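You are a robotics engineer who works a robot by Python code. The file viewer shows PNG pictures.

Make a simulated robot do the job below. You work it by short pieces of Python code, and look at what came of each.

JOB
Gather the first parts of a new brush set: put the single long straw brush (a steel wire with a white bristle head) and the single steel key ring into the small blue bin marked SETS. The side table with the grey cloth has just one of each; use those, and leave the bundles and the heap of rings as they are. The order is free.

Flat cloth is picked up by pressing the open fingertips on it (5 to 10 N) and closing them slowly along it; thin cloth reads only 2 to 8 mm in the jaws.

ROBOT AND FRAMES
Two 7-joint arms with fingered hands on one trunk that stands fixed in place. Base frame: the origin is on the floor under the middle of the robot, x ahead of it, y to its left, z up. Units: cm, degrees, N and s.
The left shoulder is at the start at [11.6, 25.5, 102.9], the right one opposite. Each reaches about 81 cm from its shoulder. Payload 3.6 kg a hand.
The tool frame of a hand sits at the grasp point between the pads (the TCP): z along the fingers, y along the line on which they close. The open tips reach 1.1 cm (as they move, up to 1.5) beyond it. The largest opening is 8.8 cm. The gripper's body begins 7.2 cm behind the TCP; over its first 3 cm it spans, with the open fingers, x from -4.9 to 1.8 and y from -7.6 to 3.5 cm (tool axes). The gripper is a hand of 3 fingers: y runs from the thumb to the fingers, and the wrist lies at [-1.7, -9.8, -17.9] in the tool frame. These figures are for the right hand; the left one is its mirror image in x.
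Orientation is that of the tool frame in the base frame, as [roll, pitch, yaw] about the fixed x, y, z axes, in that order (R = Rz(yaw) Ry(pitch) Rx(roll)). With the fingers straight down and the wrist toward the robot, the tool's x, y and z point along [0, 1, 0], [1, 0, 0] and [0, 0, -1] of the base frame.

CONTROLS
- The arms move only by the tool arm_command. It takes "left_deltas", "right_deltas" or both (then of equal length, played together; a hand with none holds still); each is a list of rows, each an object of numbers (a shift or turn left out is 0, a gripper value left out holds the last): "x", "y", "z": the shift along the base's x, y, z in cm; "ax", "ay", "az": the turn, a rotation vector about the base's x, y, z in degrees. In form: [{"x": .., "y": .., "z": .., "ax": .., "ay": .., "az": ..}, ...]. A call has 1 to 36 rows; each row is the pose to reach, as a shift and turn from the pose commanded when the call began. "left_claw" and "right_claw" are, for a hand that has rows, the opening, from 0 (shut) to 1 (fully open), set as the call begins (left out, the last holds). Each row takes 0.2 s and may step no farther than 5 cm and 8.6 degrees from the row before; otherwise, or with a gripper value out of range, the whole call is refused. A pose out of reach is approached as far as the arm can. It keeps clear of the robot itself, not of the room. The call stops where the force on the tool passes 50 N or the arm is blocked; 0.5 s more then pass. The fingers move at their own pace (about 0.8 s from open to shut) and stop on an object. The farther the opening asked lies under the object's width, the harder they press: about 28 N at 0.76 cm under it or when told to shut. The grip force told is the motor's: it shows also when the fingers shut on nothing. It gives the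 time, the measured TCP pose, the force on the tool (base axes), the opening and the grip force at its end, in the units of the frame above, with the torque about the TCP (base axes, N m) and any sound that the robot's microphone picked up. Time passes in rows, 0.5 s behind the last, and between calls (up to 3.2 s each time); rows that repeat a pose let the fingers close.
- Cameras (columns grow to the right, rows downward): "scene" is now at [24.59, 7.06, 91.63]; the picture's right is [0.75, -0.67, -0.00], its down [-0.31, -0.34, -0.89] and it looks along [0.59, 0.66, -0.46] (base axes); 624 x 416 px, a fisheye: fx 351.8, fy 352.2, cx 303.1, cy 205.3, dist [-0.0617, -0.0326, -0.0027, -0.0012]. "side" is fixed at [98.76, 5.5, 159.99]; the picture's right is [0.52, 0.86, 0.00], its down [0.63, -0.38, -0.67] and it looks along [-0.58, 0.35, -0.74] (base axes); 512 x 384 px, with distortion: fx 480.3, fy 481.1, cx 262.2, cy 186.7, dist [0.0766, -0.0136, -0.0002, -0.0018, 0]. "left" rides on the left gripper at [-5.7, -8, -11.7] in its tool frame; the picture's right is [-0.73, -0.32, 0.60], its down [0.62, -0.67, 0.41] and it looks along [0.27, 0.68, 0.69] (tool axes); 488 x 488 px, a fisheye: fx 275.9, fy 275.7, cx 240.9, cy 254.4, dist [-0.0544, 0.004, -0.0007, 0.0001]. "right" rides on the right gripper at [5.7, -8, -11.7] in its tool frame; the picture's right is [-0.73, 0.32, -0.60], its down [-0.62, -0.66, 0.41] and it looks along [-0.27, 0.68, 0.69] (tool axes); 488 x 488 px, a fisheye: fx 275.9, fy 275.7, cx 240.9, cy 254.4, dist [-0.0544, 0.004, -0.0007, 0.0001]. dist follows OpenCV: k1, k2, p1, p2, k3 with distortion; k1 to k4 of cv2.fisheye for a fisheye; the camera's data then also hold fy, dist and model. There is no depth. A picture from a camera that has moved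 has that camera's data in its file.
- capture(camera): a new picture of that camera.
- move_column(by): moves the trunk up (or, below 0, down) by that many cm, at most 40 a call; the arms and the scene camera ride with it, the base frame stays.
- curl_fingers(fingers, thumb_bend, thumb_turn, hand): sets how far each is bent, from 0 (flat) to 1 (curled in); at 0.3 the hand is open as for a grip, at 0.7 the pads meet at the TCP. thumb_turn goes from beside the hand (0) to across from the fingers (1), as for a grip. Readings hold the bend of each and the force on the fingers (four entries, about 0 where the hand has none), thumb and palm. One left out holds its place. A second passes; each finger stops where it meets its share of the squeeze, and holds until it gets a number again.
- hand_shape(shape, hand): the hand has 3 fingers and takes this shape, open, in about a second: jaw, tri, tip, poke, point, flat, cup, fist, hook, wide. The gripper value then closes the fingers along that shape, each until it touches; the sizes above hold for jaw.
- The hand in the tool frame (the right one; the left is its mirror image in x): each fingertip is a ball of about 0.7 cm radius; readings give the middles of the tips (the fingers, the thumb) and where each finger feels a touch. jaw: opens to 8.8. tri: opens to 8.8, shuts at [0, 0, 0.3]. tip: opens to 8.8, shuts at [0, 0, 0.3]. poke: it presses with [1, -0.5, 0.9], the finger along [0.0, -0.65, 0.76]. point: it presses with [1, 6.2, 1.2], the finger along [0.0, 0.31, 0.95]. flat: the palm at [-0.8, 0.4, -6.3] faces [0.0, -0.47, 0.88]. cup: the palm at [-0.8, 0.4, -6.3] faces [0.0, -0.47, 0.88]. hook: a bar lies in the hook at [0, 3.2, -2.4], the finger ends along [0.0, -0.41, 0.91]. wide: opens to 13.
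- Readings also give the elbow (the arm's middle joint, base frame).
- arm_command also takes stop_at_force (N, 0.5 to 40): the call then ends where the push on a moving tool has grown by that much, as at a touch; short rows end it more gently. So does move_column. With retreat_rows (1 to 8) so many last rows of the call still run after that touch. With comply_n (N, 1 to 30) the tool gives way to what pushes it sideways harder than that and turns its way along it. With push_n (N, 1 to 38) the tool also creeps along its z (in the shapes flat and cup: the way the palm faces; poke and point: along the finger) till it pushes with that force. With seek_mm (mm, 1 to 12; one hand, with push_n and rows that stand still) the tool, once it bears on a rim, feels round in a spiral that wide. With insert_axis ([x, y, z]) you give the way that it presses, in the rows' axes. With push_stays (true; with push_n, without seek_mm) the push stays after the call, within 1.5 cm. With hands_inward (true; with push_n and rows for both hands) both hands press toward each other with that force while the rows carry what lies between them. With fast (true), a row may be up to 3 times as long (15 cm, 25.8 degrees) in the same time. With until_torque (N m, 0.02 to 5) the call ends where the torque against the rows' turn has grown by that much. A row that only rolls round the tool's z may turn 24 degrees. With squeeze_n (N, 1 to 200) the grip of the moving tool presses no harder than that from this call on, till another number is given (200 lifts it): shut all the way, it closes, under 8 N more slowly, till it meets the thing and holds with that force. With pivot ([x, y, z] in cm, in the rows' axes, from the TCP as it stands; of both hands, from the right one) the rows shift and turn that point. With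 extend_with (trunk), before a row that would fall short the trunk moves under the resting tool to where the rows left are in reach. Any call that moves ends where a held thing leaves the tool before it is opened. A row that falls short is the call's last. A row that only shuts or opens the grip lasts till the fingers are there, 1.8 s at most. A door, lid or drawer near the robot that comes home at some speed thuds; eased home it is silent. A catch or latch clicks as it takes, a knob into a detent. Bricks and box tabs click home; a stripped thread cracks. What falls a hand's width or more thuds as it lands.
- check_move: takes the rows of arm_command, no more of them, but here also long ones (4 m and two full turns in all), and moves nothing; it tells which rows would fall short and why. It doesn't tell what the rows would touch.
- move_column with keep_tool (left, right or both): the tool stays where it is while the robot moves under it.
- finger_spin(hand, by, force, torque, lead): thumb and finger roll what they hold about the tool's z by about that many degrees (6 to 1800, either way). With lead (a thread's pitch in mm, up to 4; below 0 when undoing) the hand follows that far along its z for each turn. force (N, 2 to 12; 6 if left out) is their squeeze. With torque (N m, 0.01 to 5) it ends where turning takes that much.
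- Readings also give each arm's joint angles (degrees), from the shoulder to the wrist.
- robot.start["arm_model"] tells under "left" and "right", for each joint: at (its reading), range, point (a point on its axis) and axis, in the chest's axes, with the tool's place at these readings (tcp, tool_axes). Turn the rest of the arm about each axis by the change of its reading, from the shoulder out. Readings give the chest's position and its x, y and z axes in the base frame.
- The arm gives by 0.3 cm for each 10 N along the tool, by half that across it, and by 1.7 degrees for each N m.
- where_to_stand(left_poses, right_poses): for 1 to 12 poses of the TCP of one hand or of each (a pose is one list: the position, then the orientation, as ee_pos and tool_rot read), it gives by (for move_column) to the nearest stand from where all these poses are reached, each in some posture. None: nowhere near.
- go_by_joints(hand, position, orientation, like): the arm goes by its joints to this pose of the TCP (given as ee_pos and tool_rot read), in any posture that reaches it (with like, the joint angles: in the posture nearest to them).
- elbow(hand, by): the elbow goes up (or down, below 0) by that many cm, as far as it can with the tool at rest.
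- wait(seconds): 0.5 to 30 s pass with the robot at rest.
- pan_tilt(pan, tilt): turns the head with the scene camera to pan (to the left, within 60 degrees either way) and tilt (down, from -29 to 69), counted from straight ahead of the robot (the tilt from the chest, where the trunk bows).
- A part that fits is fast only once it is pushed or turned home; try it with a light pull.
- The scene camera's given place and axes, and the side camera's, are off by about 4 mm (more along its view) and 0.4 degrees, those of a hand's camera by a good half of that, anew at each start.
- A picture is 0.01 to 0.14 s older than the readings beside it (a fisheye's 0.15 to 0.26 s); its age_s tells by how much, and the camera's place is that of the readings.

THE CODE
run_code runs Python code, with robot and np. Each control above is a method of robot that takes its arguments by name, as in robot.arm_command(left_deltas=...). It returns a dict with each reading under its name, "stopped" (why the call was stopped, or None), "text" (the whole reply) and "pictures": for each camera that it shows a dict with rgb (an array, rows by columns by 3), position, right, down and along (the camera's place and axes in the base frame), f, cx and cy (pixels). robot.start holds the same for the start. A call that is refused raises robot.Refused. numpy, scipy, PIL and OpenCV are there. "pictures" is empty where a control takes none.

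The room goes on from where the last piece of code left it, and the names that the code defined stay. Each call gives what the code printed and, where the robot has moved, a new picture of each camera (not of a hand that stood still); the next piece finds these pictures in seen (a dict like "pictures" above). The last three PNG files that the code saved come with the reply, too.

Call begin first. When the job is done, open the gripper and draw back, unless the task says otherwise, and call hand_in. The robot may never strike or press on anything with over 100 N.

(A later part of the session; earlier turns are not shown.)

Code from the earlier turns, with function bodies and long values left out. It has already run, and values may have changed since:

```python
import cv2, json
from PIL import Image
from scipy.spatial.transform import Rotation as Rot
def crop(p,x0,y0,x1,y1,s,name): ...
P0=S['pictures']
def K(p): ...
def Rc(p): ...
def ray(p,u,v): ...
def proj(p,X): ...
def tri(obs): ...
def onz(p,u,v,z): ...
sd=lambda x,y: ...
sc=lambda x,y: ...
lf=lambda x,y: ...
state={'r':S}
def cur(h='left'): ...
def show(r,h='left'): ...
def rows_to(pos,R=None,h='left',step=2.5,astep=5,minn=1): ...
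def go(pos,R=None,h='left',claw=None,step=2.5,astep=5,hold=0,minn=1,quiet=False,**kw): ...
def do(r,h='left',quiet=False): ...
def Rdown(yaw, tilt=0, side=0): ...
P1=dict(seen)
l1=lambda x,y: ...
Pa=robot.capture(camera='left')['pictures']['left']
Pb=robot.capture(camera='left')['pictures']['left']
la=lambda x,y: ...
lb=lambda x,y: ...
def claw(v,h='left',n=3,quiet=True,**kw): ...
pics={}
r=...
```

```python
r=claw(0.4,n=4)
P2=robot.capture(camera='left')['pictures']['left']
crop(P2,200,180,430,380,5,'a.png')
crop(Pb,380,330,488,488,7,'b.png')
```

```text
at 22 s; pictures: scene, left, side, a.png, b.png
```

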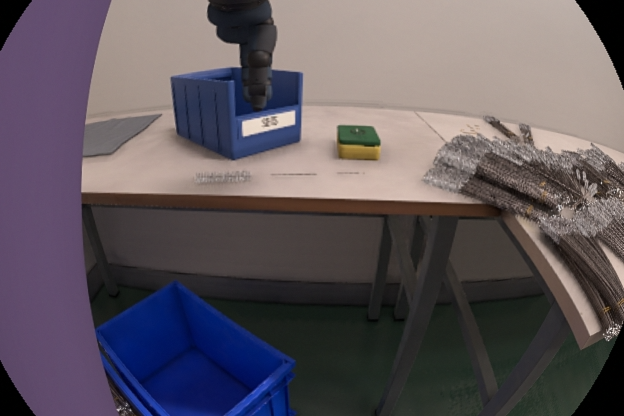

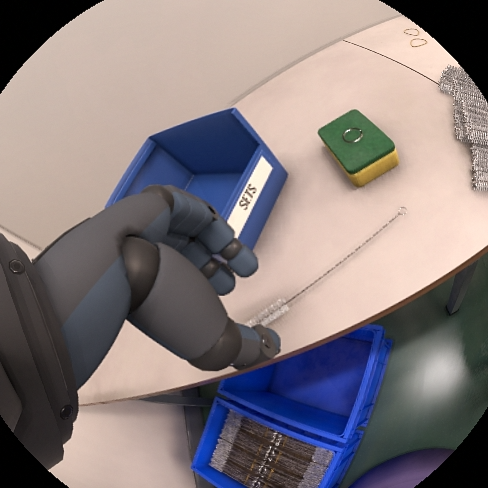

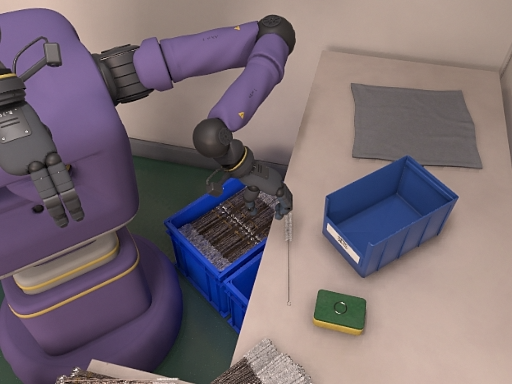

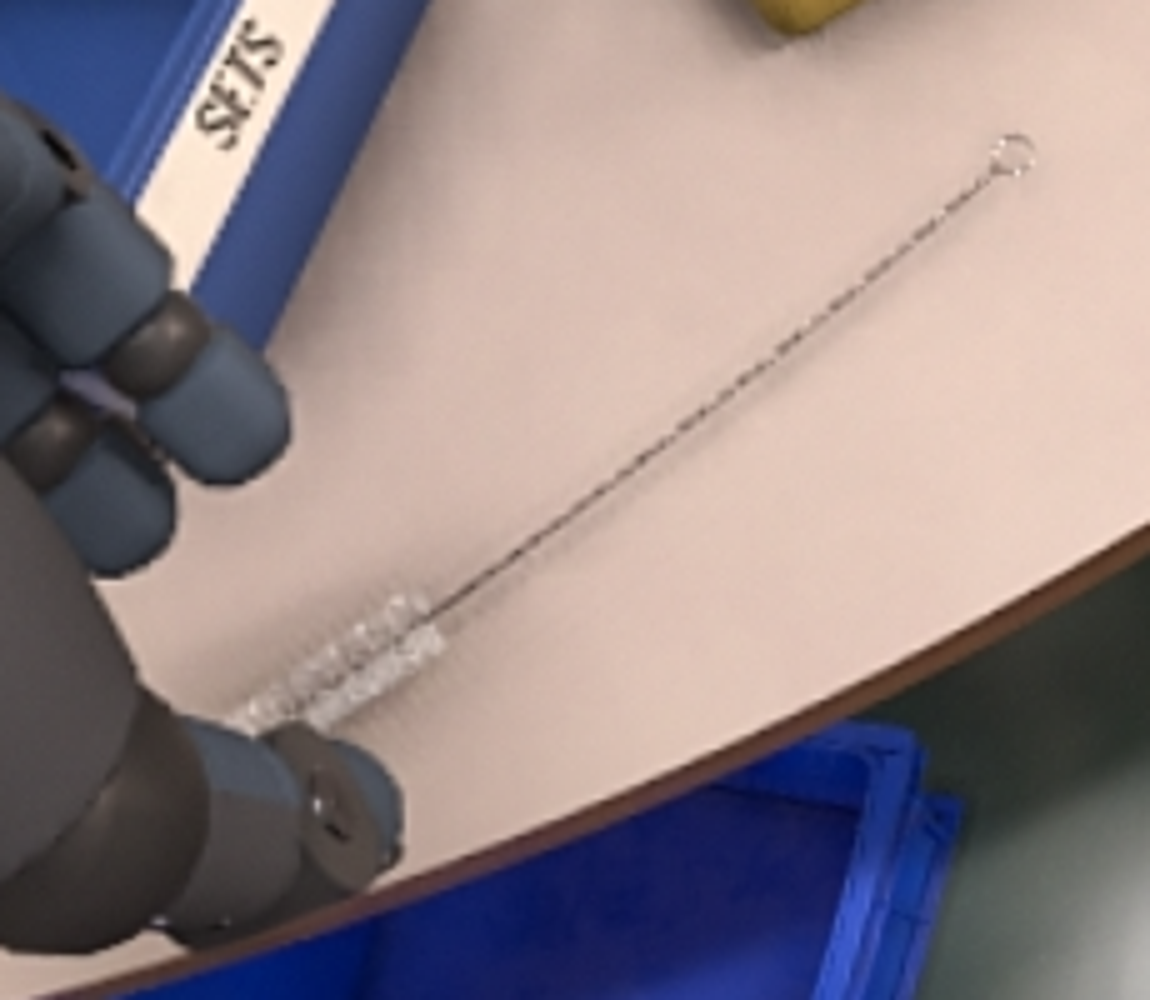

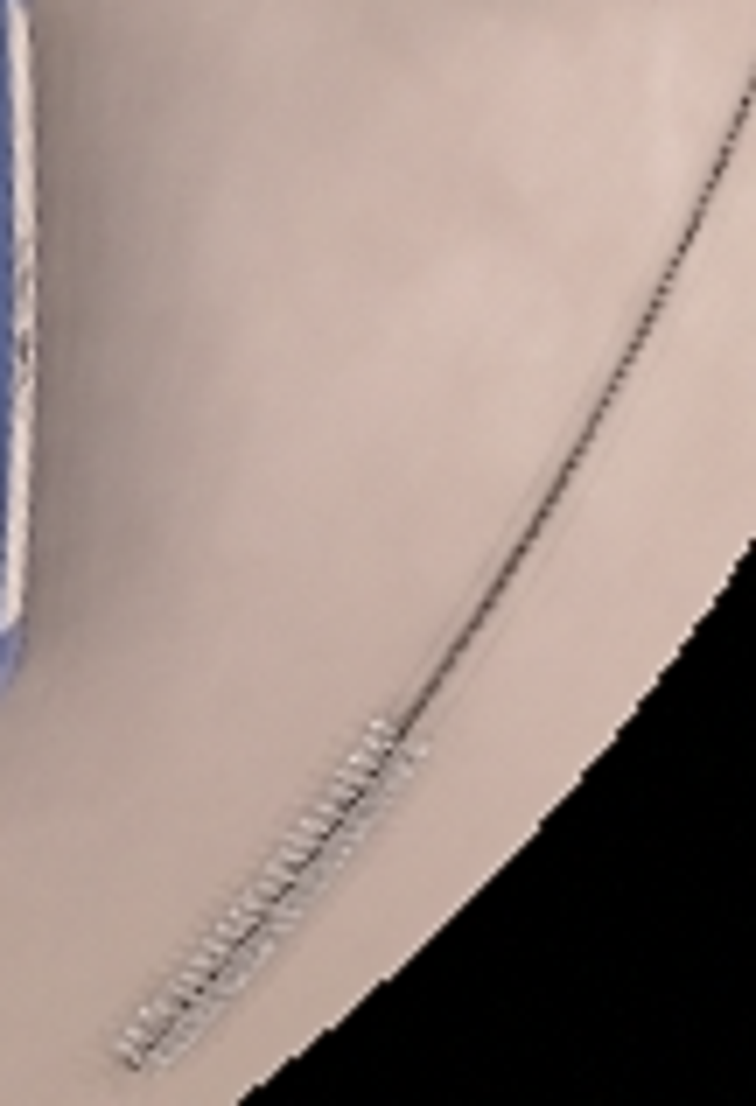

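```python
from scipy.optimize import least_squares
l2=lambda x,y:(P2,200+x/5-.5,180+y/5-.5)
lb2=lambda x,y:(Pb,380+x/7-.5,330+y/7-.5)
for p in [P0['left'],P1['left'],Pa,Pb,P2]: p['cam']='left'
P0['side']['cam']='side';P0['scene']['cam']='scene'
OBS={'ring':[sd(402,711),sc(797,352),lf(498,197),l1(467,176),(Pb,400+45.5-.5,230+44.3-.5),(P2,352,135)],
'tip':[sd(195,332),sc(155,545),lf(728,748),l1(370,905),lb2(135,1065)],
'hb':[sd(195,443),sc(368,535),lf(733,552),l1(490,715),lb2(403,738),l2(430,617)],
'loop':[sd(196,694),sc(805,519),lf(720,233),l1(680,335),l2(1012,155)],
'FRtop':[sd(522,458),sc(574,118),la(1048,198),lb(745,462),l1(127,200),lf(255,278)],
'BLtop':[la(140,905),lb(2,975),sd(670,101),sc(52,130)],
'BRtop':[la(178,372),sd(875,267),sc(295,90)],
'BLfloor':[la(345,835),lb(236,958)],
'FLtop':[sd(345,266),sc(295,155),lf(402,512),l1(108,590)],
'FLbot':[sd(331,412),sc(303,463),lf(550,645),l1(290,685)]}
def corr(p,c):
    q=dict(p);R=Rc(p);q['position']=np.array(p['position'])+R@c[:3]
    R2=R@Rot.from_rotvec(c[3:],degrees=True).as_matrix();q['right'],q['down'],q['along']=R2.T;return q
CAL={}
def bundle(OBS,extra=None):
    names=list(OBS);cams=['left','side','scene']
    x0=np.r_[np.zeros(18),np.concatenate([tri(OBS[n])[0] for n in names])]
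    sig={'left':[.2,.2,.3,.25,.25,.25],'side':[.35,.35,.6,.4,.4,.4],'scene':[.35,.35,.6,.4,.4,.4]}
    def f(x):
        C={c:x[6*i:6*i+6] for i,c in enumerate(cams)};res=[C[c]/sig[c] for c in cams]
        for i,n in enumerate(names):
            X=x[18+3*i:21+3*i]
            for p,u,v in OBS[n]: res.append((proj(corr(p,C[p['cam']]),X)[0]-[u,v])/0.8)
        if extra: res.append(extra(C,{n:x[18+3*i:21+3*i] for i,n in enumerate(names)}))
        return np.concatenate(res)
    s=least_squares(f,x0,loss='soft_l1')
    for i,c in enumerate(cams): CAL[c]=s.x[6*i:6*i+6];print(c,CAL[c].round(2))
    out={n:s.x[18+3*i:21+3*i] for i,n in enumerate(names)}
    for n in names: print(n,out[n].round(2),[np.linalg.norm(proj(corr(p,CAL[p['cam']]),out[n])[0]-[u,v]).round(1) for p,u,v in OBS[n]])
    return out
PT=bundle(OBS)
```

```text
left [ 0.03  0.21 -0.46 -0.01 -0.17  0.08]
side [ 0.28  0.08  0.12 -0.07  0.28 -0.07]
scene [-0.06 -0.03 -0.28 -0.08 -0.33 -0.15]
ring [67.9  42.49 75.55] [np.float64(0.3), np.float64(0.6), np.float64(0.7), np.float64(0.7), np.float64(0.7), np.float64(0.7)]
tip [41.5  48.04 72.92] [np.float64(0.6), np.float64(0.5), np.float64(0.5), np.float64(0.9), np.float64(0.0)]
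hb [47.91 43.94 72.72] [np.float64(0.3), np.float64(1.2), np.float64(0.3), np.float64(0.8), np.float64(0.4), np.float64(0.7)]
loop [60.68 35.69 72.28] [np.float64(0.3), np.float64(0.0), np.float64(0.9), np.float64(0.8), np.float64(0.5)]
FRtop [64.02 51.77 84.8 ] [np.float64(2.1), np.float64(0.5), np.float64(0.0), np.float64(1.0), np.float64(0.4), np.float64(0.6)]
BLtop [49.08 74.36 84.79] [np.float64(0.7), np.float64(1.1), np.float64(0.1), np.float64(0.2)]
BRtop [63.72 74.72 84.83] [np.float64(0.2), np.float64(0.2), np.float64(0.2)]
BLfloor [49.49 74.31 72.37] [np.float64(0.2), np.float64(0.2)]
FLtop [50.03 51.25 84.85] [np.float64(1.5), np.float64(0.3), np.float64(0.7), np.float64(1.2)]
FLbot [49.9  51.86 72.51] [np.float64(0.6), np.float64(0.4), np.float64(0.4), np.float64(0.6)]
at 22 s; pictures: none, as the robot has not moved
```

```python
def cc(p,cam): 
    q=corr(p,CAL[cam]);return q
ax=(PT['loop']-PT['tip']);ax/=np.linalg.norm(ax)
G=PT['hb']-1.8*ax;print(G,ax)
r=go([G[0],G[1],82],Rdown(147.2),quiet=True)
r=go([G[0],G[1],76.5],Rdown(147.2),step=1.5,hold=2,stop_at_force=4)
def cap(c): 
    p=robot.capture(camera=c)['pictures'][c];p['cam']=c;return p
P3=cap('left');crop(P3,170,200,370,400,5,'a.png')
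Q=cap('scene');crop(Q,140,60,380,220,4,'b.png')
```

```text
[46.39689032 44.91599514 72.77213985] [ 0.84043038 -0.54117543 -0.02838901]
stopped None t 25.8
  ee_pos [46.41, 45.08, 76.83]
  tool_rot [179.9, -0.1, 147.0]
  contact_force [0.6, 0.0, 0.5]
  moment [-0.03, 0.01, -0.02]
  finger_gap 3.47
  grip_force 0.1
  bend [0.54, 0.55, 1.0]
  finger forces [0.1, 0.0, 0.0, 0.1, 0.0, 0.0]
  fingertips [[-0.97, 2.62, 0.33], [1.01, 2.53, 0.31], [0.03, -2.54, 0.27]]
  joint angles [-47.9, 97.7, 46.4, 130.4, 45.5, -86.7, 110.8]
  elbow [18.62, 56.2, 102.54]
  * left_mean force [0.11, 0.18, -0.07]
  * right_mean force [-0.28, 0.06, 0.07]
  * left joints allow a turn about the tool's z of [260.0, -70.0]
at 26 s; pictures: scene, left, side, a.png, b.png
```

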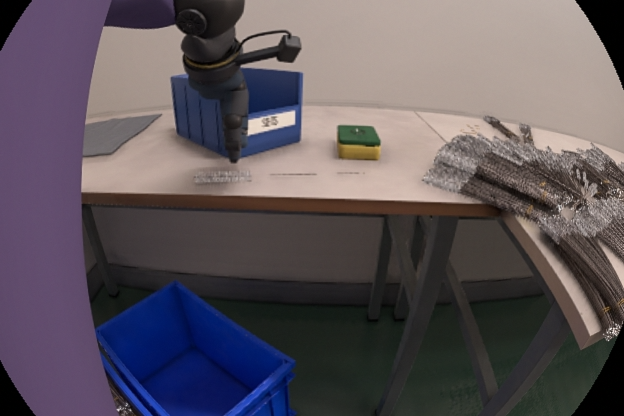

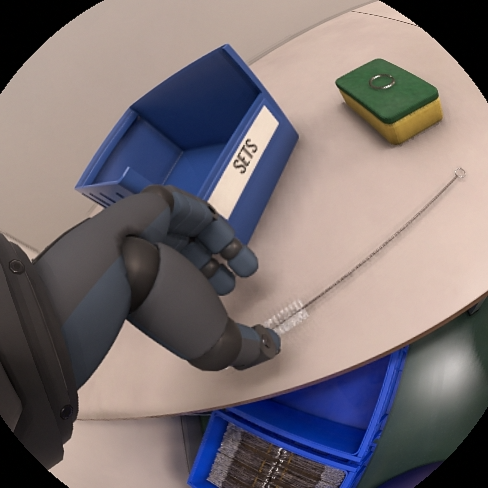

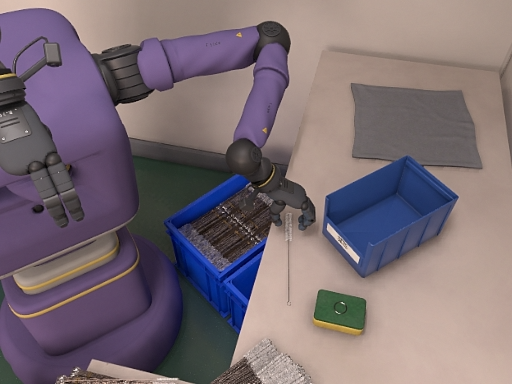

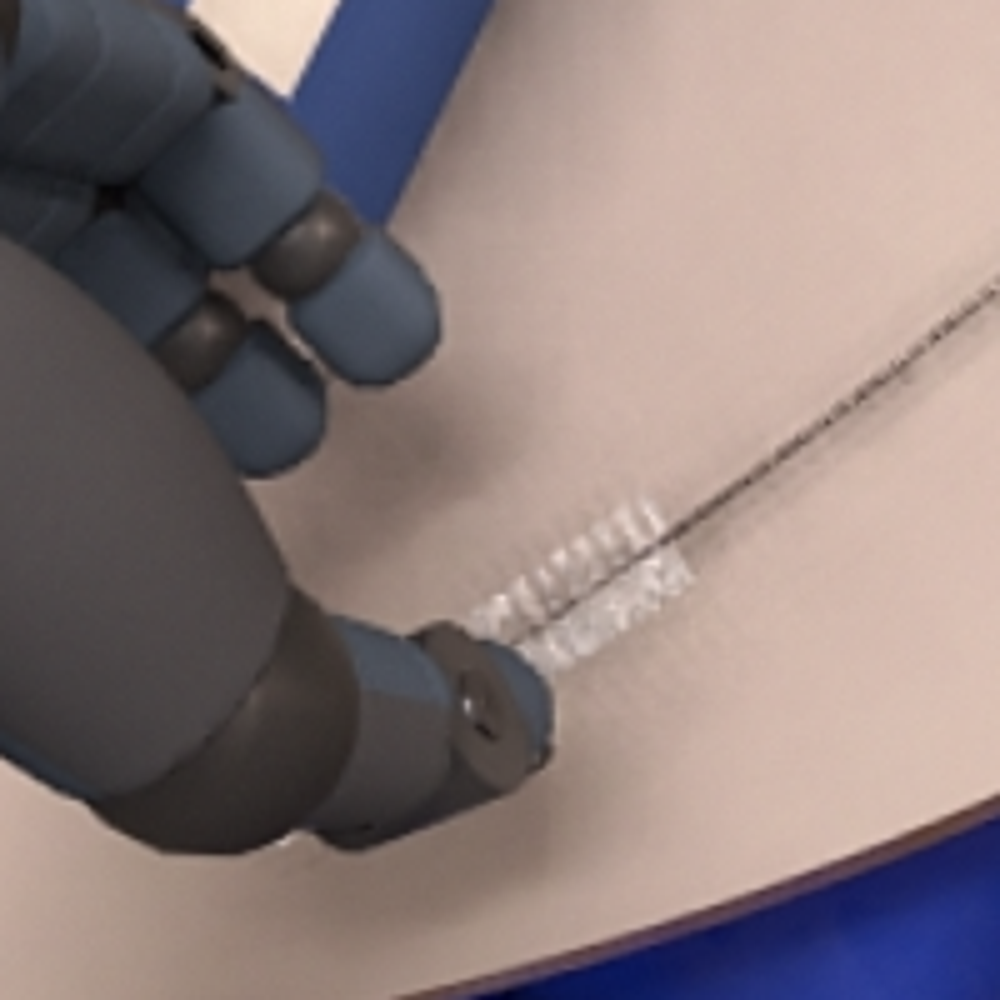

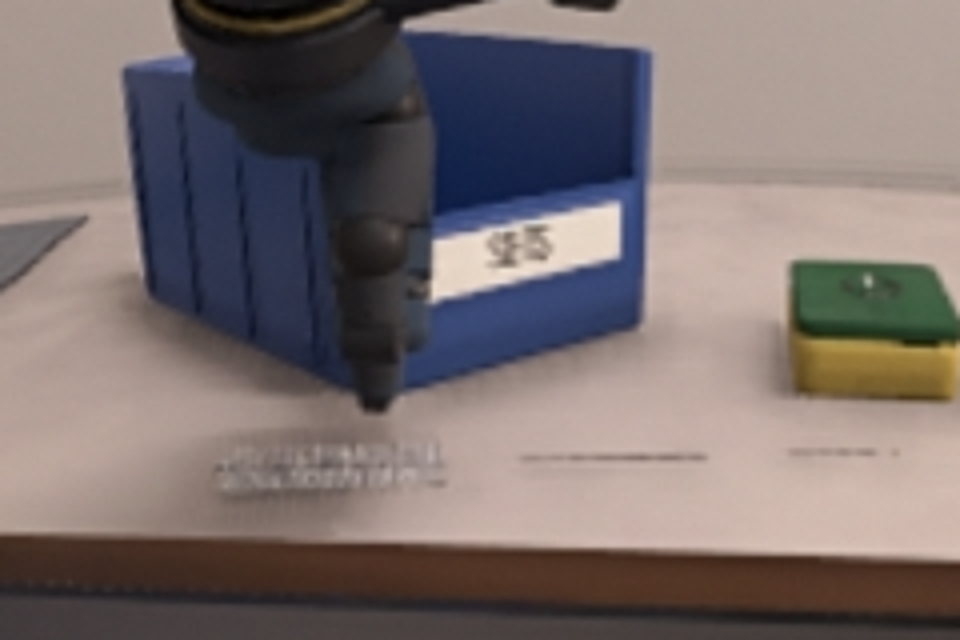

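```python
print(proj(cc(P3,'left'),[PT['hb'],PT['loop']]), 170+668/5-.5,200+540/5-.5)
r=go([G[0],G[1],74.3],step=0.5,hold=1,stop_at_force=3,quiet=True);print(r['stopped'],r['left_ee_pos'])
p,_=cur()
r=go([p[0],p[1],72.4],step=0.08,stop_at_force=2.5)
P4=cap('left');crop(P4,170,200,370,400,5,'a.png')
Q=cap('scene');crop(Q,170,120,290,200,8,'b.png')
```

```text
[[302.53668892 306.28188602]
 [458.42187625 170.56061796]] 303.1 307.5
None [46.42, 44.56, 74.05]
stopped stopped in row 15 (left hand): the force on the tool changed by as much as was asked; the commanded pose now lies on the row's line, as far along as the tool got t 31.1
  ee_pos [46.46, 44.69, 73.12]
  tool_rot [179.8, 0.0, 147.5]
  contact_force [-0.2, 0.1, 0.5]
  moment [0.01, 0.01, -0.02]
  finger_gap 3.48
  grip_force 0.0
  bend [0.54, 0.54, 1.0]
  finger forces [0.1, 0.0, 0.0, 0.0, 0.1, 0.0]
  fingertips [[-0.97, 2.62, 0.33], [1.01, 2.53, 0.31], [0.03, -2.54, 0.27]]
  joint angles [-54.1, 103.9, 40.8, 126.4, 40.8, -80.2, 120.0]
  elbow [21.28, 55.32, 104.26]
  * left joints allow a turn about the tool's z of [260.0, -70.0]
  * stopped in row 15 (left hand) the force on the tool changed by as much as was asked; the commanded pose now lies on the row's line, as far along as the tool got
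at 31 s; pictures: scene, left, side, a.png, b.png
```

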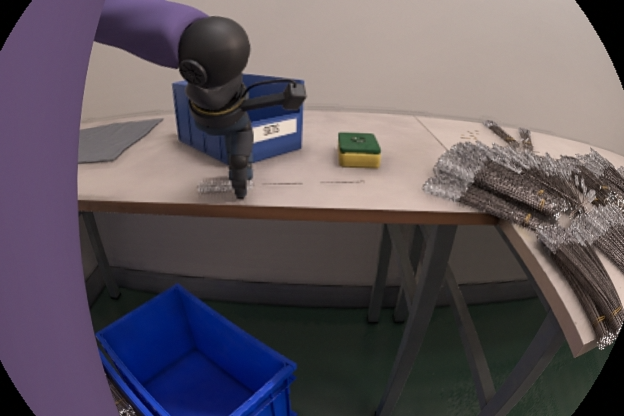

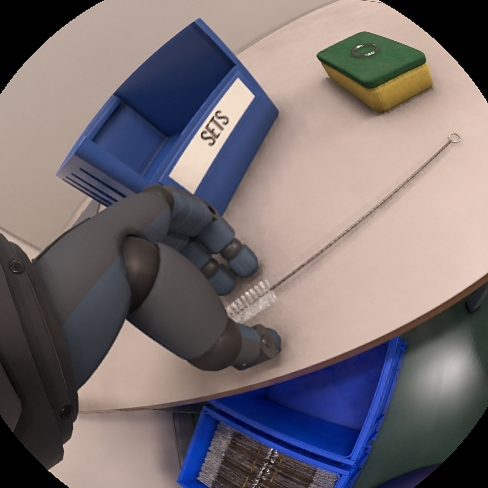

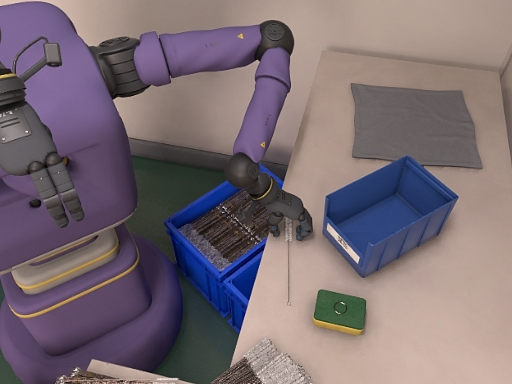

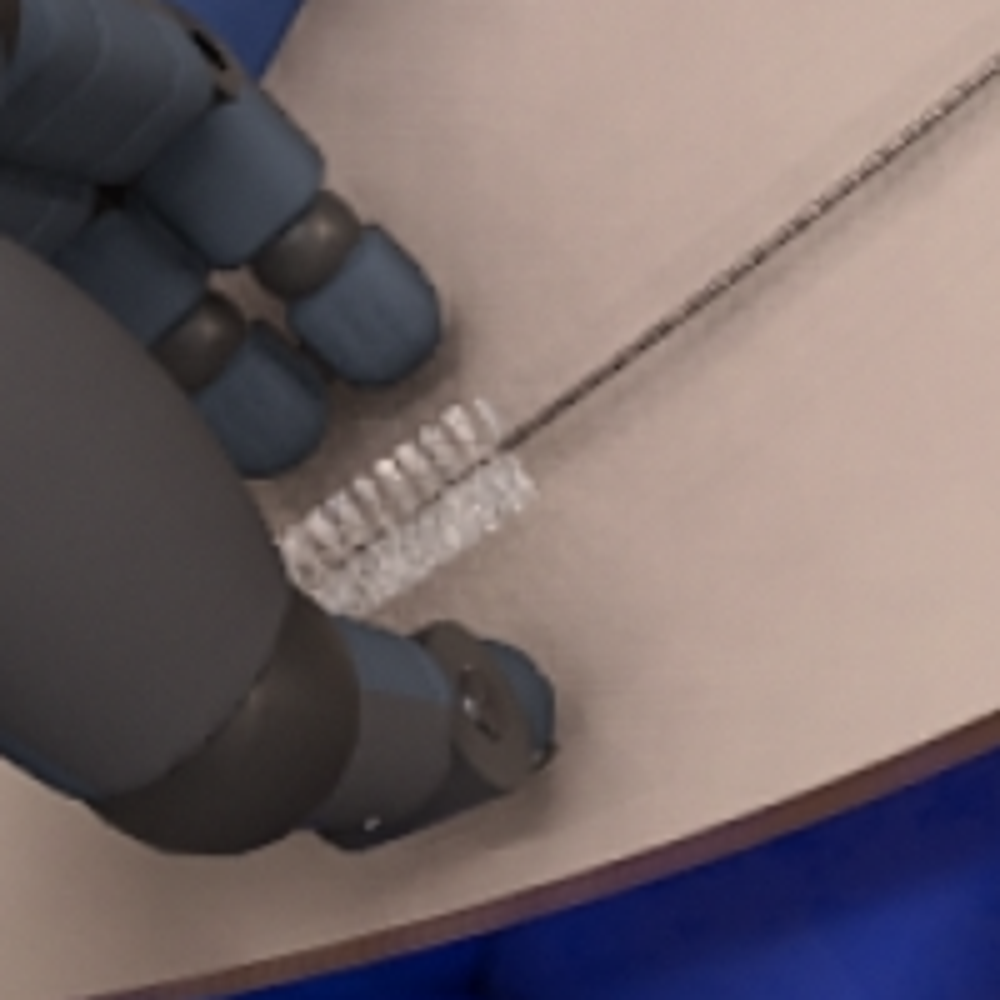

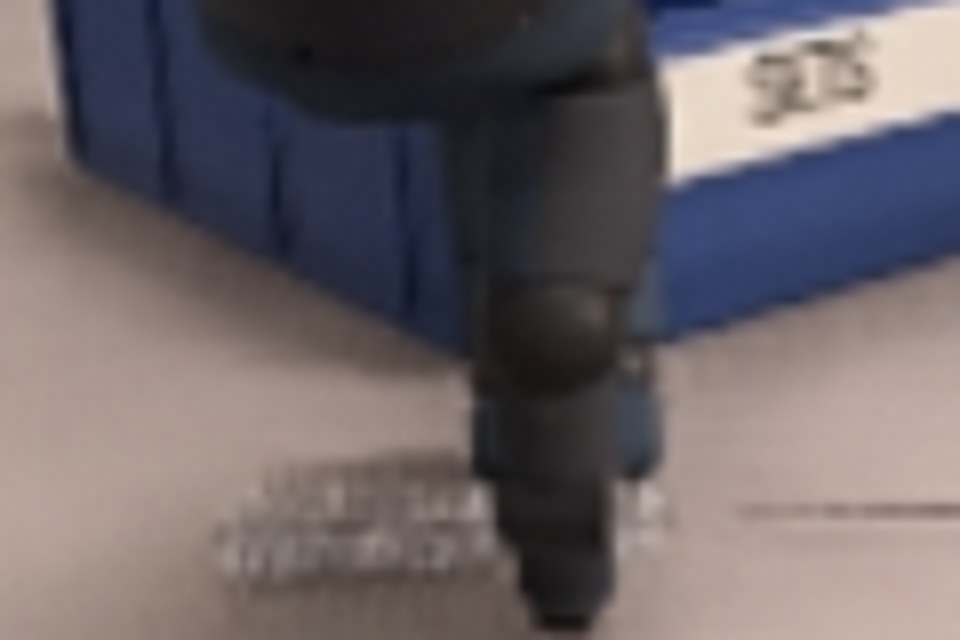

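```python
r=do(robot.arm_command(left_deltas=[{'x':0.05,'y':0.12,'z':0.08}]*2),quiet=True);print(r['left_ee_pos'])
r=claw(0.0,n=10,squeeze_n=7,quiet=False)
P5=cap('left');crop(P5,170,200,370,400,5,'a.png')
```

```text
[46.36, 44.72, 73.15]
stopped None t 34.9
  ee_pos [46.39, 44.72, 73.19]
  tool_rot [179.8, 0.0, 147.5]
  contact_force [0.5, 0.6, 0.1]
  moment [0.01, 0.02, -0.02]
  finger_gap 0.69
  grip_force 6.4
  bend [0.67, 0.67, 1.0]
  finger forces [3.0, 2.9, 0.1, 0.0, 6.0, 0.0]
  fingertips [[-0.96, 0.99, 0.29], [1.0, 1.04, 0.33], [-0.07, -1.2, 0.21]]
  joint angles [-54.0, 103.7, 40.8, 126.2, 40.9, -80.1, 119.6]
  elbow [20.91, 55.2, 104.23]
  * left_mean force [0.01, 0.03, 0.32]
  * left_touch [[-1.01, 0.47, 0.47], [0.97, 0.58, 0.44], [0.03, -0.61, 0.52]]
  * right_mean force [-0.03, -0.01, -0.03]
  * left joints allow a turn about the tool's z of [260.0, -70.0]
at 35 s; pictures: scene, left, side, a.png
```

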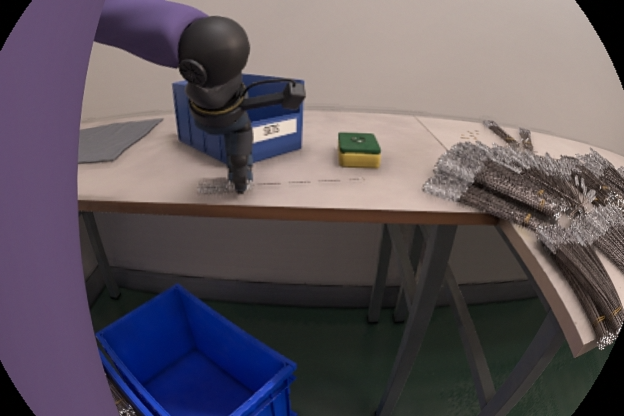

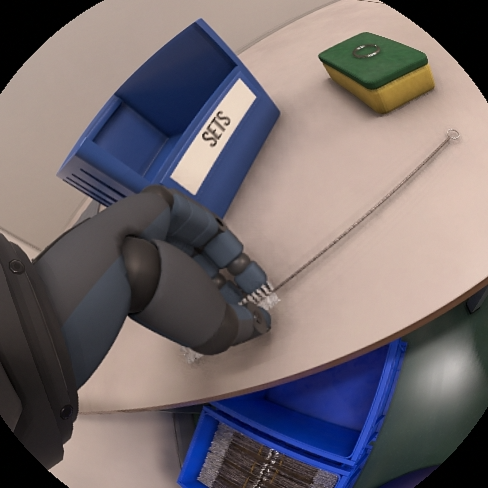

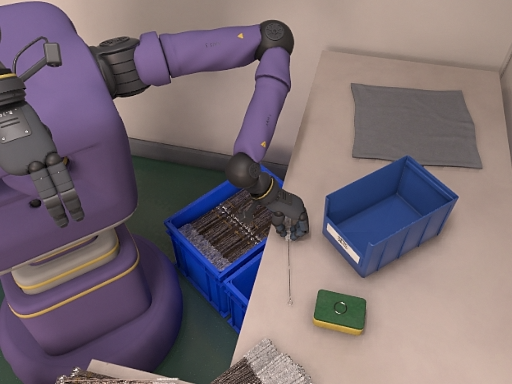

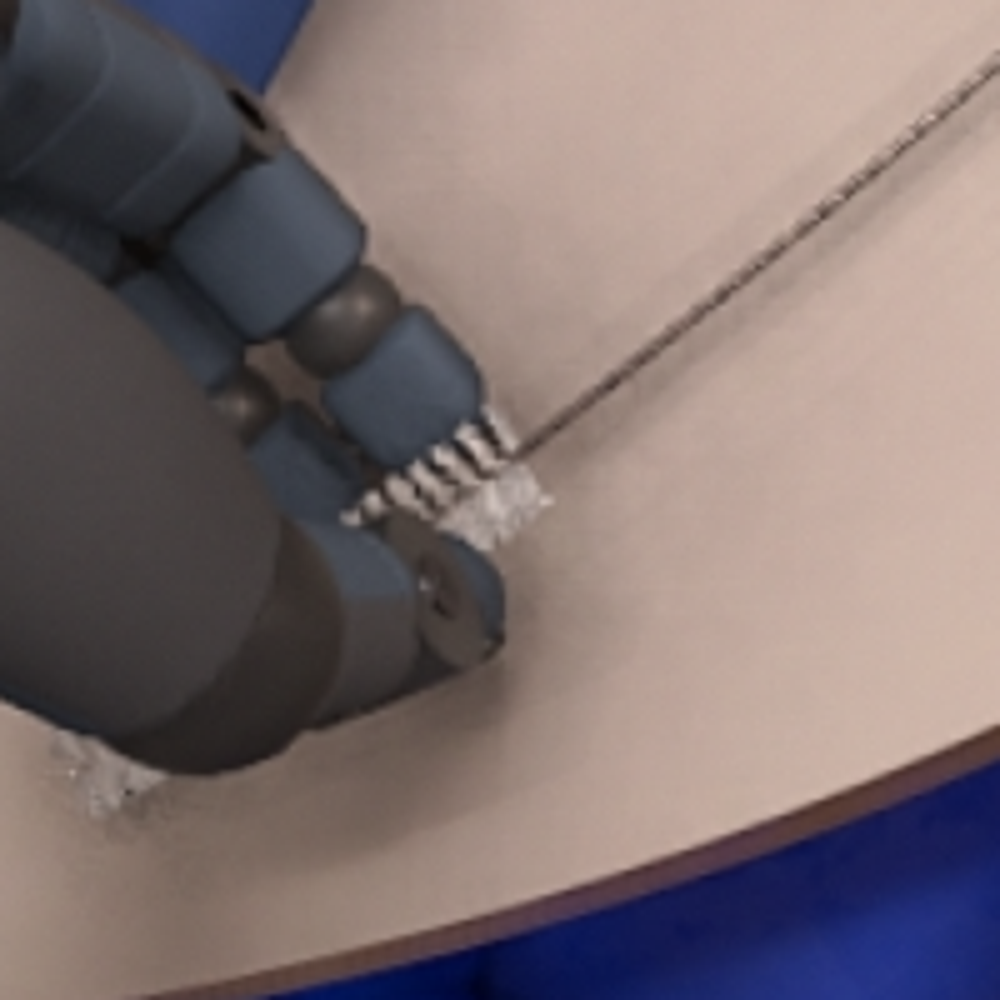

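```python
p,_=cur()
r=go(p+[0,0,3],step=0.4,hold=2)
P6=cap('left');Q=cap('scene');crop(Q,170,110,400,210,5,'b.png')
```

```text
stopped None t 37.0
  ee_pos [46.41, 44.86, 76.4]
  tool_rot [179.7, 0.0, 147.5]
  contact_force [0.3, 0.6, 0.5]
  moment [-0.01, -0.02, -0.03]
  finger_gap 0.69
  grip_force 7.7
  bend [0.67, 0.67, 1.0]
  finger forces [2.9, 2.8, 0.0, 0.1, 5.9, 0.0]
  fingertips [[-0.96, 0.99, 0.29], [1.0, 1.04, 0.33], [-0.07, -1.2, 0.21]]
  joint angles [-44.7, 102.0, 37.4, 128.4, 44.8, -82.7, 116.0]
  elbow [20.01, 55.64, 105.2]
  * left_mean force [0.14, -0.27, -0.27]
  * left_touch [[-0.99, 0.53, 0.43], [1.01, 0.59, 0.54], [-0.04, -0.63, 0.54]]
  * right_mean force [0.0, 0.4, -0.41]
  * left joints allow a turn about the tool's z of [260.0, -70.0]
at 37 s; pictures: scene, left, side, b.png
```

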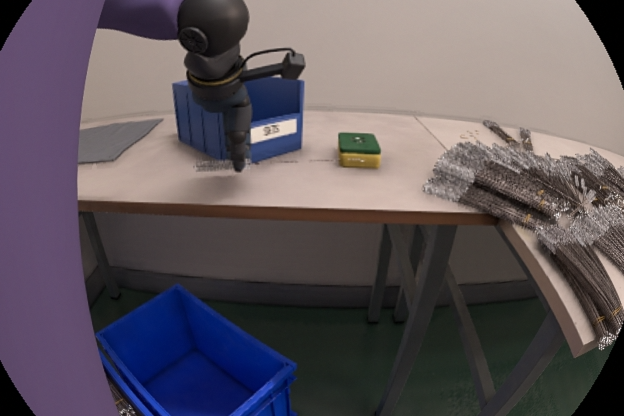

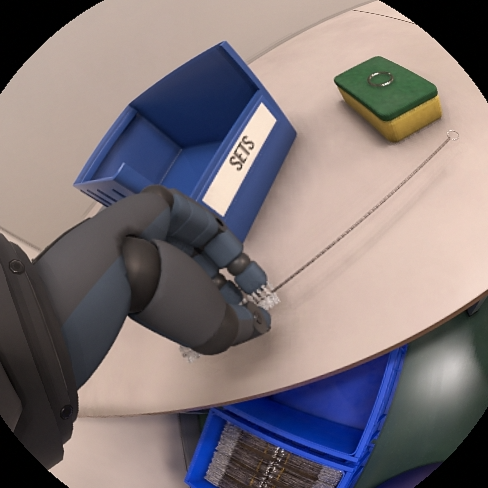

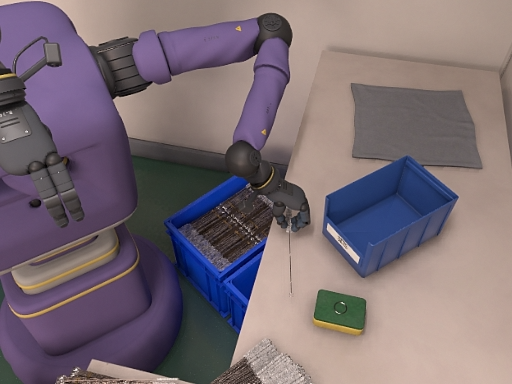

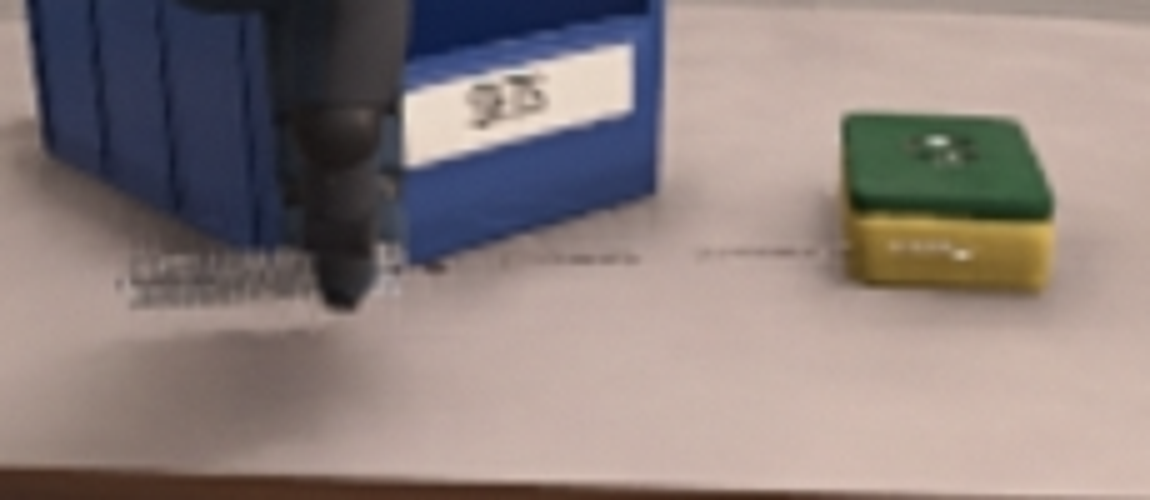

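```python
p,R=cur()
Sd=cap('side')
X,res=tri([(cc(P6,'left'),453,135),(cc(Q,'scene'),170+960/5-.5,110+250/5-.5),(cc(Sd,'side'),291.5,292)])
print(X,res,R.inv().apply(X-p))
print('hb',R.inv().apply(PT['hb']-[46.39,44.72,73.19]),'tip',R.inv().apply(PT['tip']-[46.39,44.72,73.19]),'loop',R.inv().apply(PT['loop']-[46.39,44.72,73.19]))
r=go([46.4,44,94],step=1.5,hold=1)
for pos,yaw,t,s in [([58.5,68,77],63,0,12),([58.5,68,77],63,0,-12),([55,68,77],117,0,12),([55,68,77],117,15,-12),([58.5,68,92],63,0,-12),([58.5,68,92],63,0,12)]:
    print(pos,yaw,t,s,Rdown(yaw,t,s).apply([-1,0,0]).round(2),robot.check_move(left_deltas=rows_to(pos,Rdown(yaw,t,s),step=5,astep=8))['text'])
```

```text
[60.6  35.88 75.64] [0.2, 0.23, 0.4] [-16.7926751    0.04664623   0.76025466]
hb [-1.69975637  0.15779747  0.46979303] tip [5.90745217 0.17395687 0.26664036] loop [-16.90664289   0.05964746   0.91398902]
stopped None t 40.0
  ee_pos [46.53, 44.02, 93.85]
  tool_rot [179.8, 0.0, 147.5]
  contact_force [0.3, 0.6, -0.4]
  moment [-0.03, -0.01, -0.01]
  finger_gap 0.68
  grip_force 7.3
  bend [0.68, 0.67, 1.0]
  finger forces [2.9, 2.7, 0.0, 0.0, 5.7, 0.0]
  fingertips [[-0.96, 0.99, 0.29], [1.0, 1.04, 0.33], [-0.09, -1.27, 0.22]]
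  joint angles [-20.5, 101.4, 49.2, 128.8, 69.0, -102.5, 99.0]
  elbow [18.02, 55.42, 108.82]
  * left_touch [[-0.94, 0.51, 0.48], [1.02, 0.52, 0.43], [0.01, -0.55, 0.53]]
  * left joints allow a turn about the tool's z of [250.0, -100.0]
[58.5, 68, 77] 63 0 12 [-0.44 -0.87 -0.21] every row is in reach
left fingertips at the last pose, as now bent (base frame): [[58.9, 66.6, 76.5], [59.8, 68.4, 76.9], [57.3, 68.4, 76.7]]
[58.5, 68, 77] 63 0 -12 [-0.44 -0.87  0.21] left hand would fall short: row 10, 11 (row 10: joint 1, 5 at its end (1 is at the shoulder); short by 1.9 cm and 5.0 degrees; no clear posture reaches the last pose from here; with extend_with the robot looks for a place from which the rows are in reach)
left fingertips at the last pose, as now bent (base frame): [[58.8, 66.5, 76.9], [59.7, 68.3, 76.5], [57.3, 68.3, 76.7]]
[55, 68, 77] 117 0 12 [ 0.44 -0.87 -0.21] every row is in reach
left fingertips at the last pose, as now bent (base frame): [[56.2, 67.6, 76.5], [55.3, 69.3, 76.9], [53.9, 67.3, 76.7]]
[55, 68, 77] 117 15 -12 [ 0.49 -0.85  0.2 ] every row is in reach
left fingertips at the last pose, as now bent (base frame): [[56.2, 67.4, 76.6], [55.3, 69.1, 76.2], [53.9, 67.2, 77.0]]
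[58.5, 68, 92] 63 0 -12 [-0.44 -0.87  0.21] left hand would fall short: row 10, 11 (row 10: the arm is stretched; short by 1.1 cm and 3.0 degrees; no clear posture reaches the last pose from here; with extend_with the robot looks for a place from which the rows are in reach)
left fingertips at the last pose, as now bent (base frame): [[58.8, 66.5, 91.9], [59.7, 68.3, 91.5], [57.3, 68.3, 91.7]]
[58.5, 68, 92] 63 0 12 [-0.44 -0.87 -0.21] every row is in reach
left fingertips at the last pose, as now bent (base frame): [[58.9, 66.6, 91.5], [59.8, 68.4, 91.9], [57.3, 68.4, 91.7]]
at 40 s; pictures: scene, left, side
```

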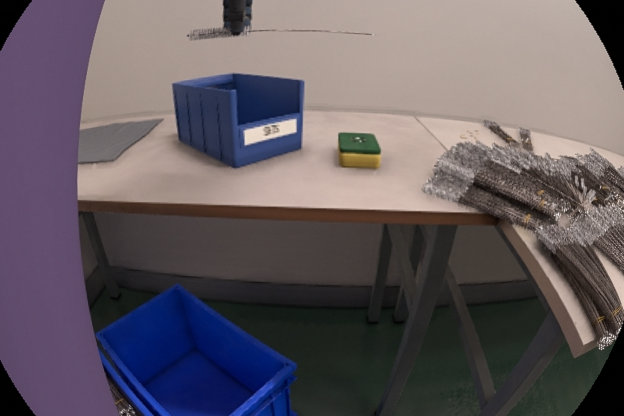

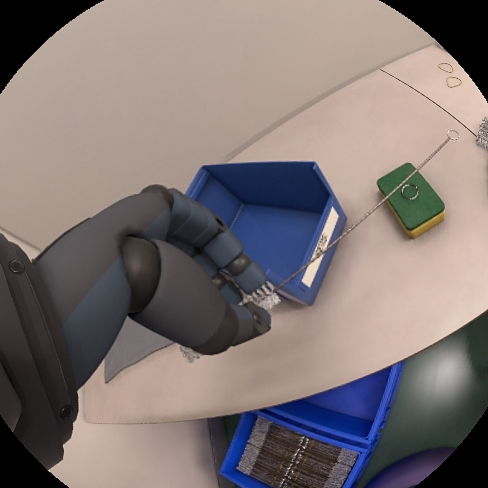

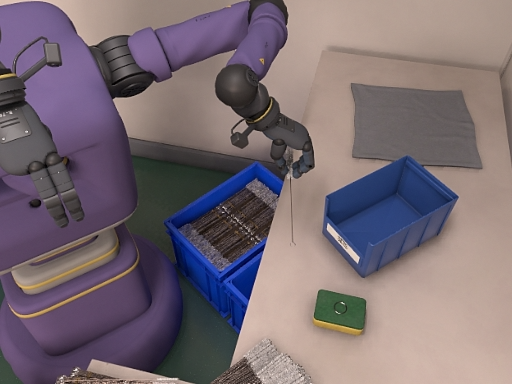

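```python
import itertools
# bin frame
bc=np.array([56.75,63.15]); bang=np.radians(1.3)
Rb=np.array([[np.cos(bang),-np.sin(bang)],[np.sin(bang),np.cos(bang)]])
HW,HL=6.95,11.15; ZF=72.3; ZR=84.8
boxes=[((-HW-.4,-HL-.4,72),(-HW,HL+.4,ZR)),((HW,-HL-.4,72),(HW+.4,HL+.4,ZR)),((-HW,HL,72),(HW,HL+.4,ZR)),((-HW,HL-1.1,82),(HW,HL,84)),
((-HW,-HL-.4,72),(HW,-HL,78.8)),((-HW,-HL-.4,72),(-HW+1,-HL,ZR)),((HW-1,-HL-.4,72),(HW,-HL,ZR))]
def bdist(X):
    L=np.c_[(X[:,:2]-bc)@Rb,X[:,2]];d=np.full(len(X),99.)
    for lo,hi in boxes:
        q=np.maximum(np.array(lo)-L,L-np.array(hi));d=np.minimum(d,np.linalg.norm(np.maximum(q,0),axis=1)+np.minimum(q.max(1),0))
    ins=(abs(L[:,0])>HW)|(abs(L[:,1])>HL)
    return d,ins,L
def seg(a,b,ra,rb,n=6): return [list(np.array(a)+(np.array(b)-a)*t)+[ra+(rb-ra)*t] for t in np.linspace(0,1,n)]
H=[]
for x in (-1,1): H+=seg((x,1.8,.3),(x,3.8,-3.5),.8,1)+seg((x,3.8,-3.5),(x,2.5,-7.5),1,1.1)
H+=seg((0,-2,.2),(0,-4.7,-4),.8,1.3)+seg((0,-4.7,-4),(0,-5.5,-9),1.3,1.7)
for x in np.linspace(-.8,3.9,4):
    H+=seg((x,2.5,-8.2),(x,-6.6,-9.2),1,1,8)+seg((x,-6.6,-9.2),(x,-11,-14),1,1,4)
H+=[[-5.7,-8,-11.7,2.2]]
H=np.array(H)
B=np.array(seg((5.6,0,.35),(-1.5,0,.5),.75,.75,8)+seg((-1.7,0,.5),(-16.3,0,.8),.1,.1,16)+[[-16.9,0,.8,.55]])
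def clear(p,R):
    d,ins,L=bdist(R.apply(H[:,:3])+p);dh=np.where(ins&(L[:,2]<ZR)&(L[:,1]>-HL),-d,d)-H[:,3]
    Xb=R.apply(B[:,:3])+p;d,ins,L=bdist(Xb);db=np.where(ins&(L[:,2]<78.8),-d,d)-B[:,3]
    return dh.min(),db.min(),Xb[-1,2]-ZF,Xb[0,2]-ZF-.7
from scipy.optimize import differential_evolution
for fam in [(55,72),(108,127)]:
  for s in [4,7,10,13]:
    def f(v):
        R=Rdown(v[2],v[3],s);z=ZF+.5-R.apply(B[-1,:3])[2]
        c=clear(np.array([v[0],v[1],z]),R);return -min(c[0],2*c[1])
    o=differential_evolution(f,[(52,62),(64,71),fam,(-15,30)],seed=1,maxiter=40,popsize=12,polish=False)
    v=o.x;R=Rdown(v[2],v[3],s);z=ZF+.5-R.apply(B[-1,:3])[2]
    print(s,v.round(1),round(z,1),np.round(clear(np.array([v[0],v[1],z]),R),2))
```

```text
4 [57.  68.2 69.7 13.1] 74.7 [0.32 0.16 0.5  1.77]
7 [57.4 68.1 68.6  8.5] 75.6 [0.63 0.32 0.5  2.95]
10 [57.6 68.  67.7  5.4] 76.5 [0.94 0.47 0.5  4.13]
13 [57.7 68.  67.5  3.5] 77.4 [1.16 0.58 0.5  5.29]
4 [ 57.6  68.4 110.6   1.5] 74.8 [-0.17 -0.09  0.5   1.82]
7 [ 54.   66.8 126.1  14.9] 75.6 [0.34 0.19 0.5  2.88]
10 [ 55.7  67.9 117.5   5.7] 76.5 [0.87 0.43 0.5  4.13]
13 [ 55.4  67.9 119.5   9.9] 77.3 [1.31 0.66 0.5  5.22]
at 40 s; pictures: none, as the robot has not moved
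```

```python
for z,s in [(88,20),(85,20),(83,20),(81,20),(79.5,18),(78,14),(76.5,10)]:
    def f(v):
        c=clear(np.array([v[0],v[1],z]),Rdown(119,8,s));return -min(c[0],2*c[1])
    o=differential_evolution(f,[(54,57),(66,70)],seed=1,maxiter=30,popsize=10,polish=False)
    print(z,s,o.x.round(2),np.round(clear(np.r_[o.x,z],Rdown(119,8,s)),2),np.round(clear(np.array([55.3,67.6,z]),Rdown(119,8,s)),2))
r=go([50,56,97],Rdown(130,4,8),step=1.5,astep=2.5,quiet=True);print(r['stopped'],r['left_finger forces'])
r=go([55.2,67.4,94],Rdown(119,8,20),step=1.2,astep=2.5,hold=2)
```

```text
88 20 [54.69 68.43] [ 3.79  1.89  9.23 16.57] [ 4.22  1.08  9.23 16.57]
85 20 [55.17 68.07] [ 2.63  1.32  6.23 13.57] [ 2.83  0.84  6.23 13.57]
83 20 [54.5  67.21] [ 1.32  0.47  4.23 11.57] [ 2.08  0.15  4.23 11.57]
81 20 [55.47 67.16] [1.49 0.4  2.23 9.57] [ 1.34 -0.05  2.23  9.57]
79.5 18 [55.61 67.52] [1.54 0.6  1.27 7.88] [1.22 0.55 1.27 7.88]
78 14 [55.47 67.86] [1.28 0.64 0.88 6.01] [1.11 0.42 0.88 6.01]
76.5 10 [55.36 67.75] [0.76 0.38 0.51 4.12] [0.9  0.23 0.51 4.12]
stopped in row 9 (left hand): the held thing left the tool; the commanded pose is now the measured one [0.0, 0.1, 0.0, 0.1, 0.1, 0.0]
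stopped None t 46.0
  ee_pos [55.22, 67.57, 93.7]
  tool_rot [-171.4, -19.4, 115.9]
  contact_force [-0.1, 0.6, 0.0]
  moment [-0.04, 0.0, -0.01]
  finger_gap 0.0
  grip_force 7.6
  bend [0.71, 0.7, 1.0]
  finger forces [0.1, 0.0, 0.0, 0.1, 0.0, 0.0]
  fingertips [[-1.02, 0.45, 0.27], [0.98, 0.45, 0.31], [-0.01, -0.31, 0.19]]
  joint angles [-30.2, 111.4, 42.5, 68.2, 78.0, -70.7, 18.5]
  elbow [22.37, 53.98, 111.32]
  * left_mean force [-0.16, -0.07, 0.12]
  * right_mean force [-0.05, -0.24, -0.13]
  * left joints allow a turn about the tool's z of [50.0, -90.0]
at 46 s; pictures: scene, left, side
```

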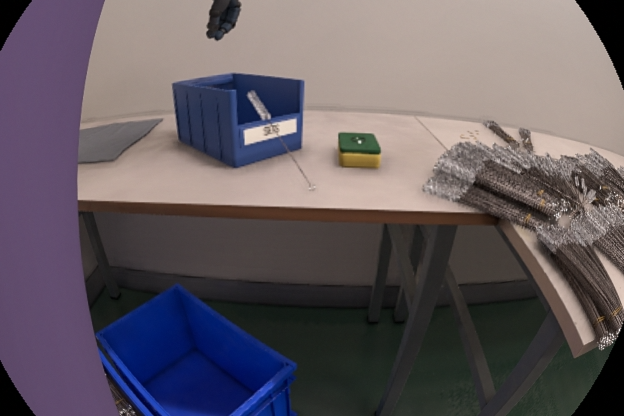

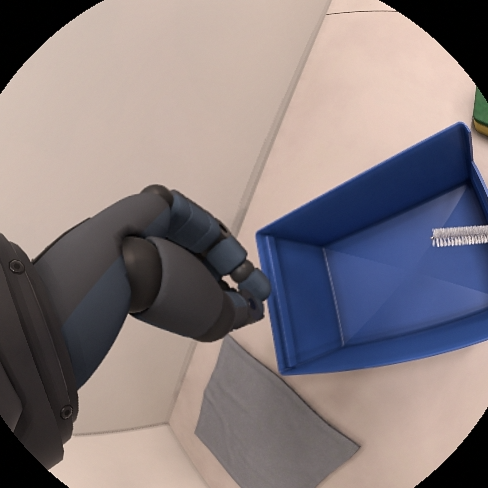

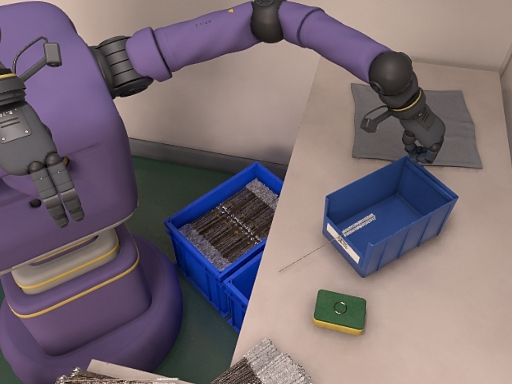

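```python
Sc=cap('scene');Sd=cap('side')
r=go([57,58,97],Rdown(110),claw=0.7,hold=2,quiet=True);print(r['stopped'])
V1=cap('left')
r=go([50,48,94],Rdown(110),hold=2,quiet=True);print(r['stopped'])
V2=cap('left')
crop(V1,288,220,488,488,4,'a.png');crop(V2,220,170,488,438,4,'b.png')
im=np.hstack([cv2.resize(Sc['rgb'][70:210,220:340],None,fx=6,fy=6,interpolation=cv2.INTER_CUBIC),cv2.resize(Sd['rgb'][160:300,270:390],None,fx=6,fy=6,interpolation=cv2.INTER_CUBIC)])
Image.fromarray(im).save('c.png')
```

```text
None
None
at 49 s; pictures: scene, left, side, a.png, b.png, c.png
```

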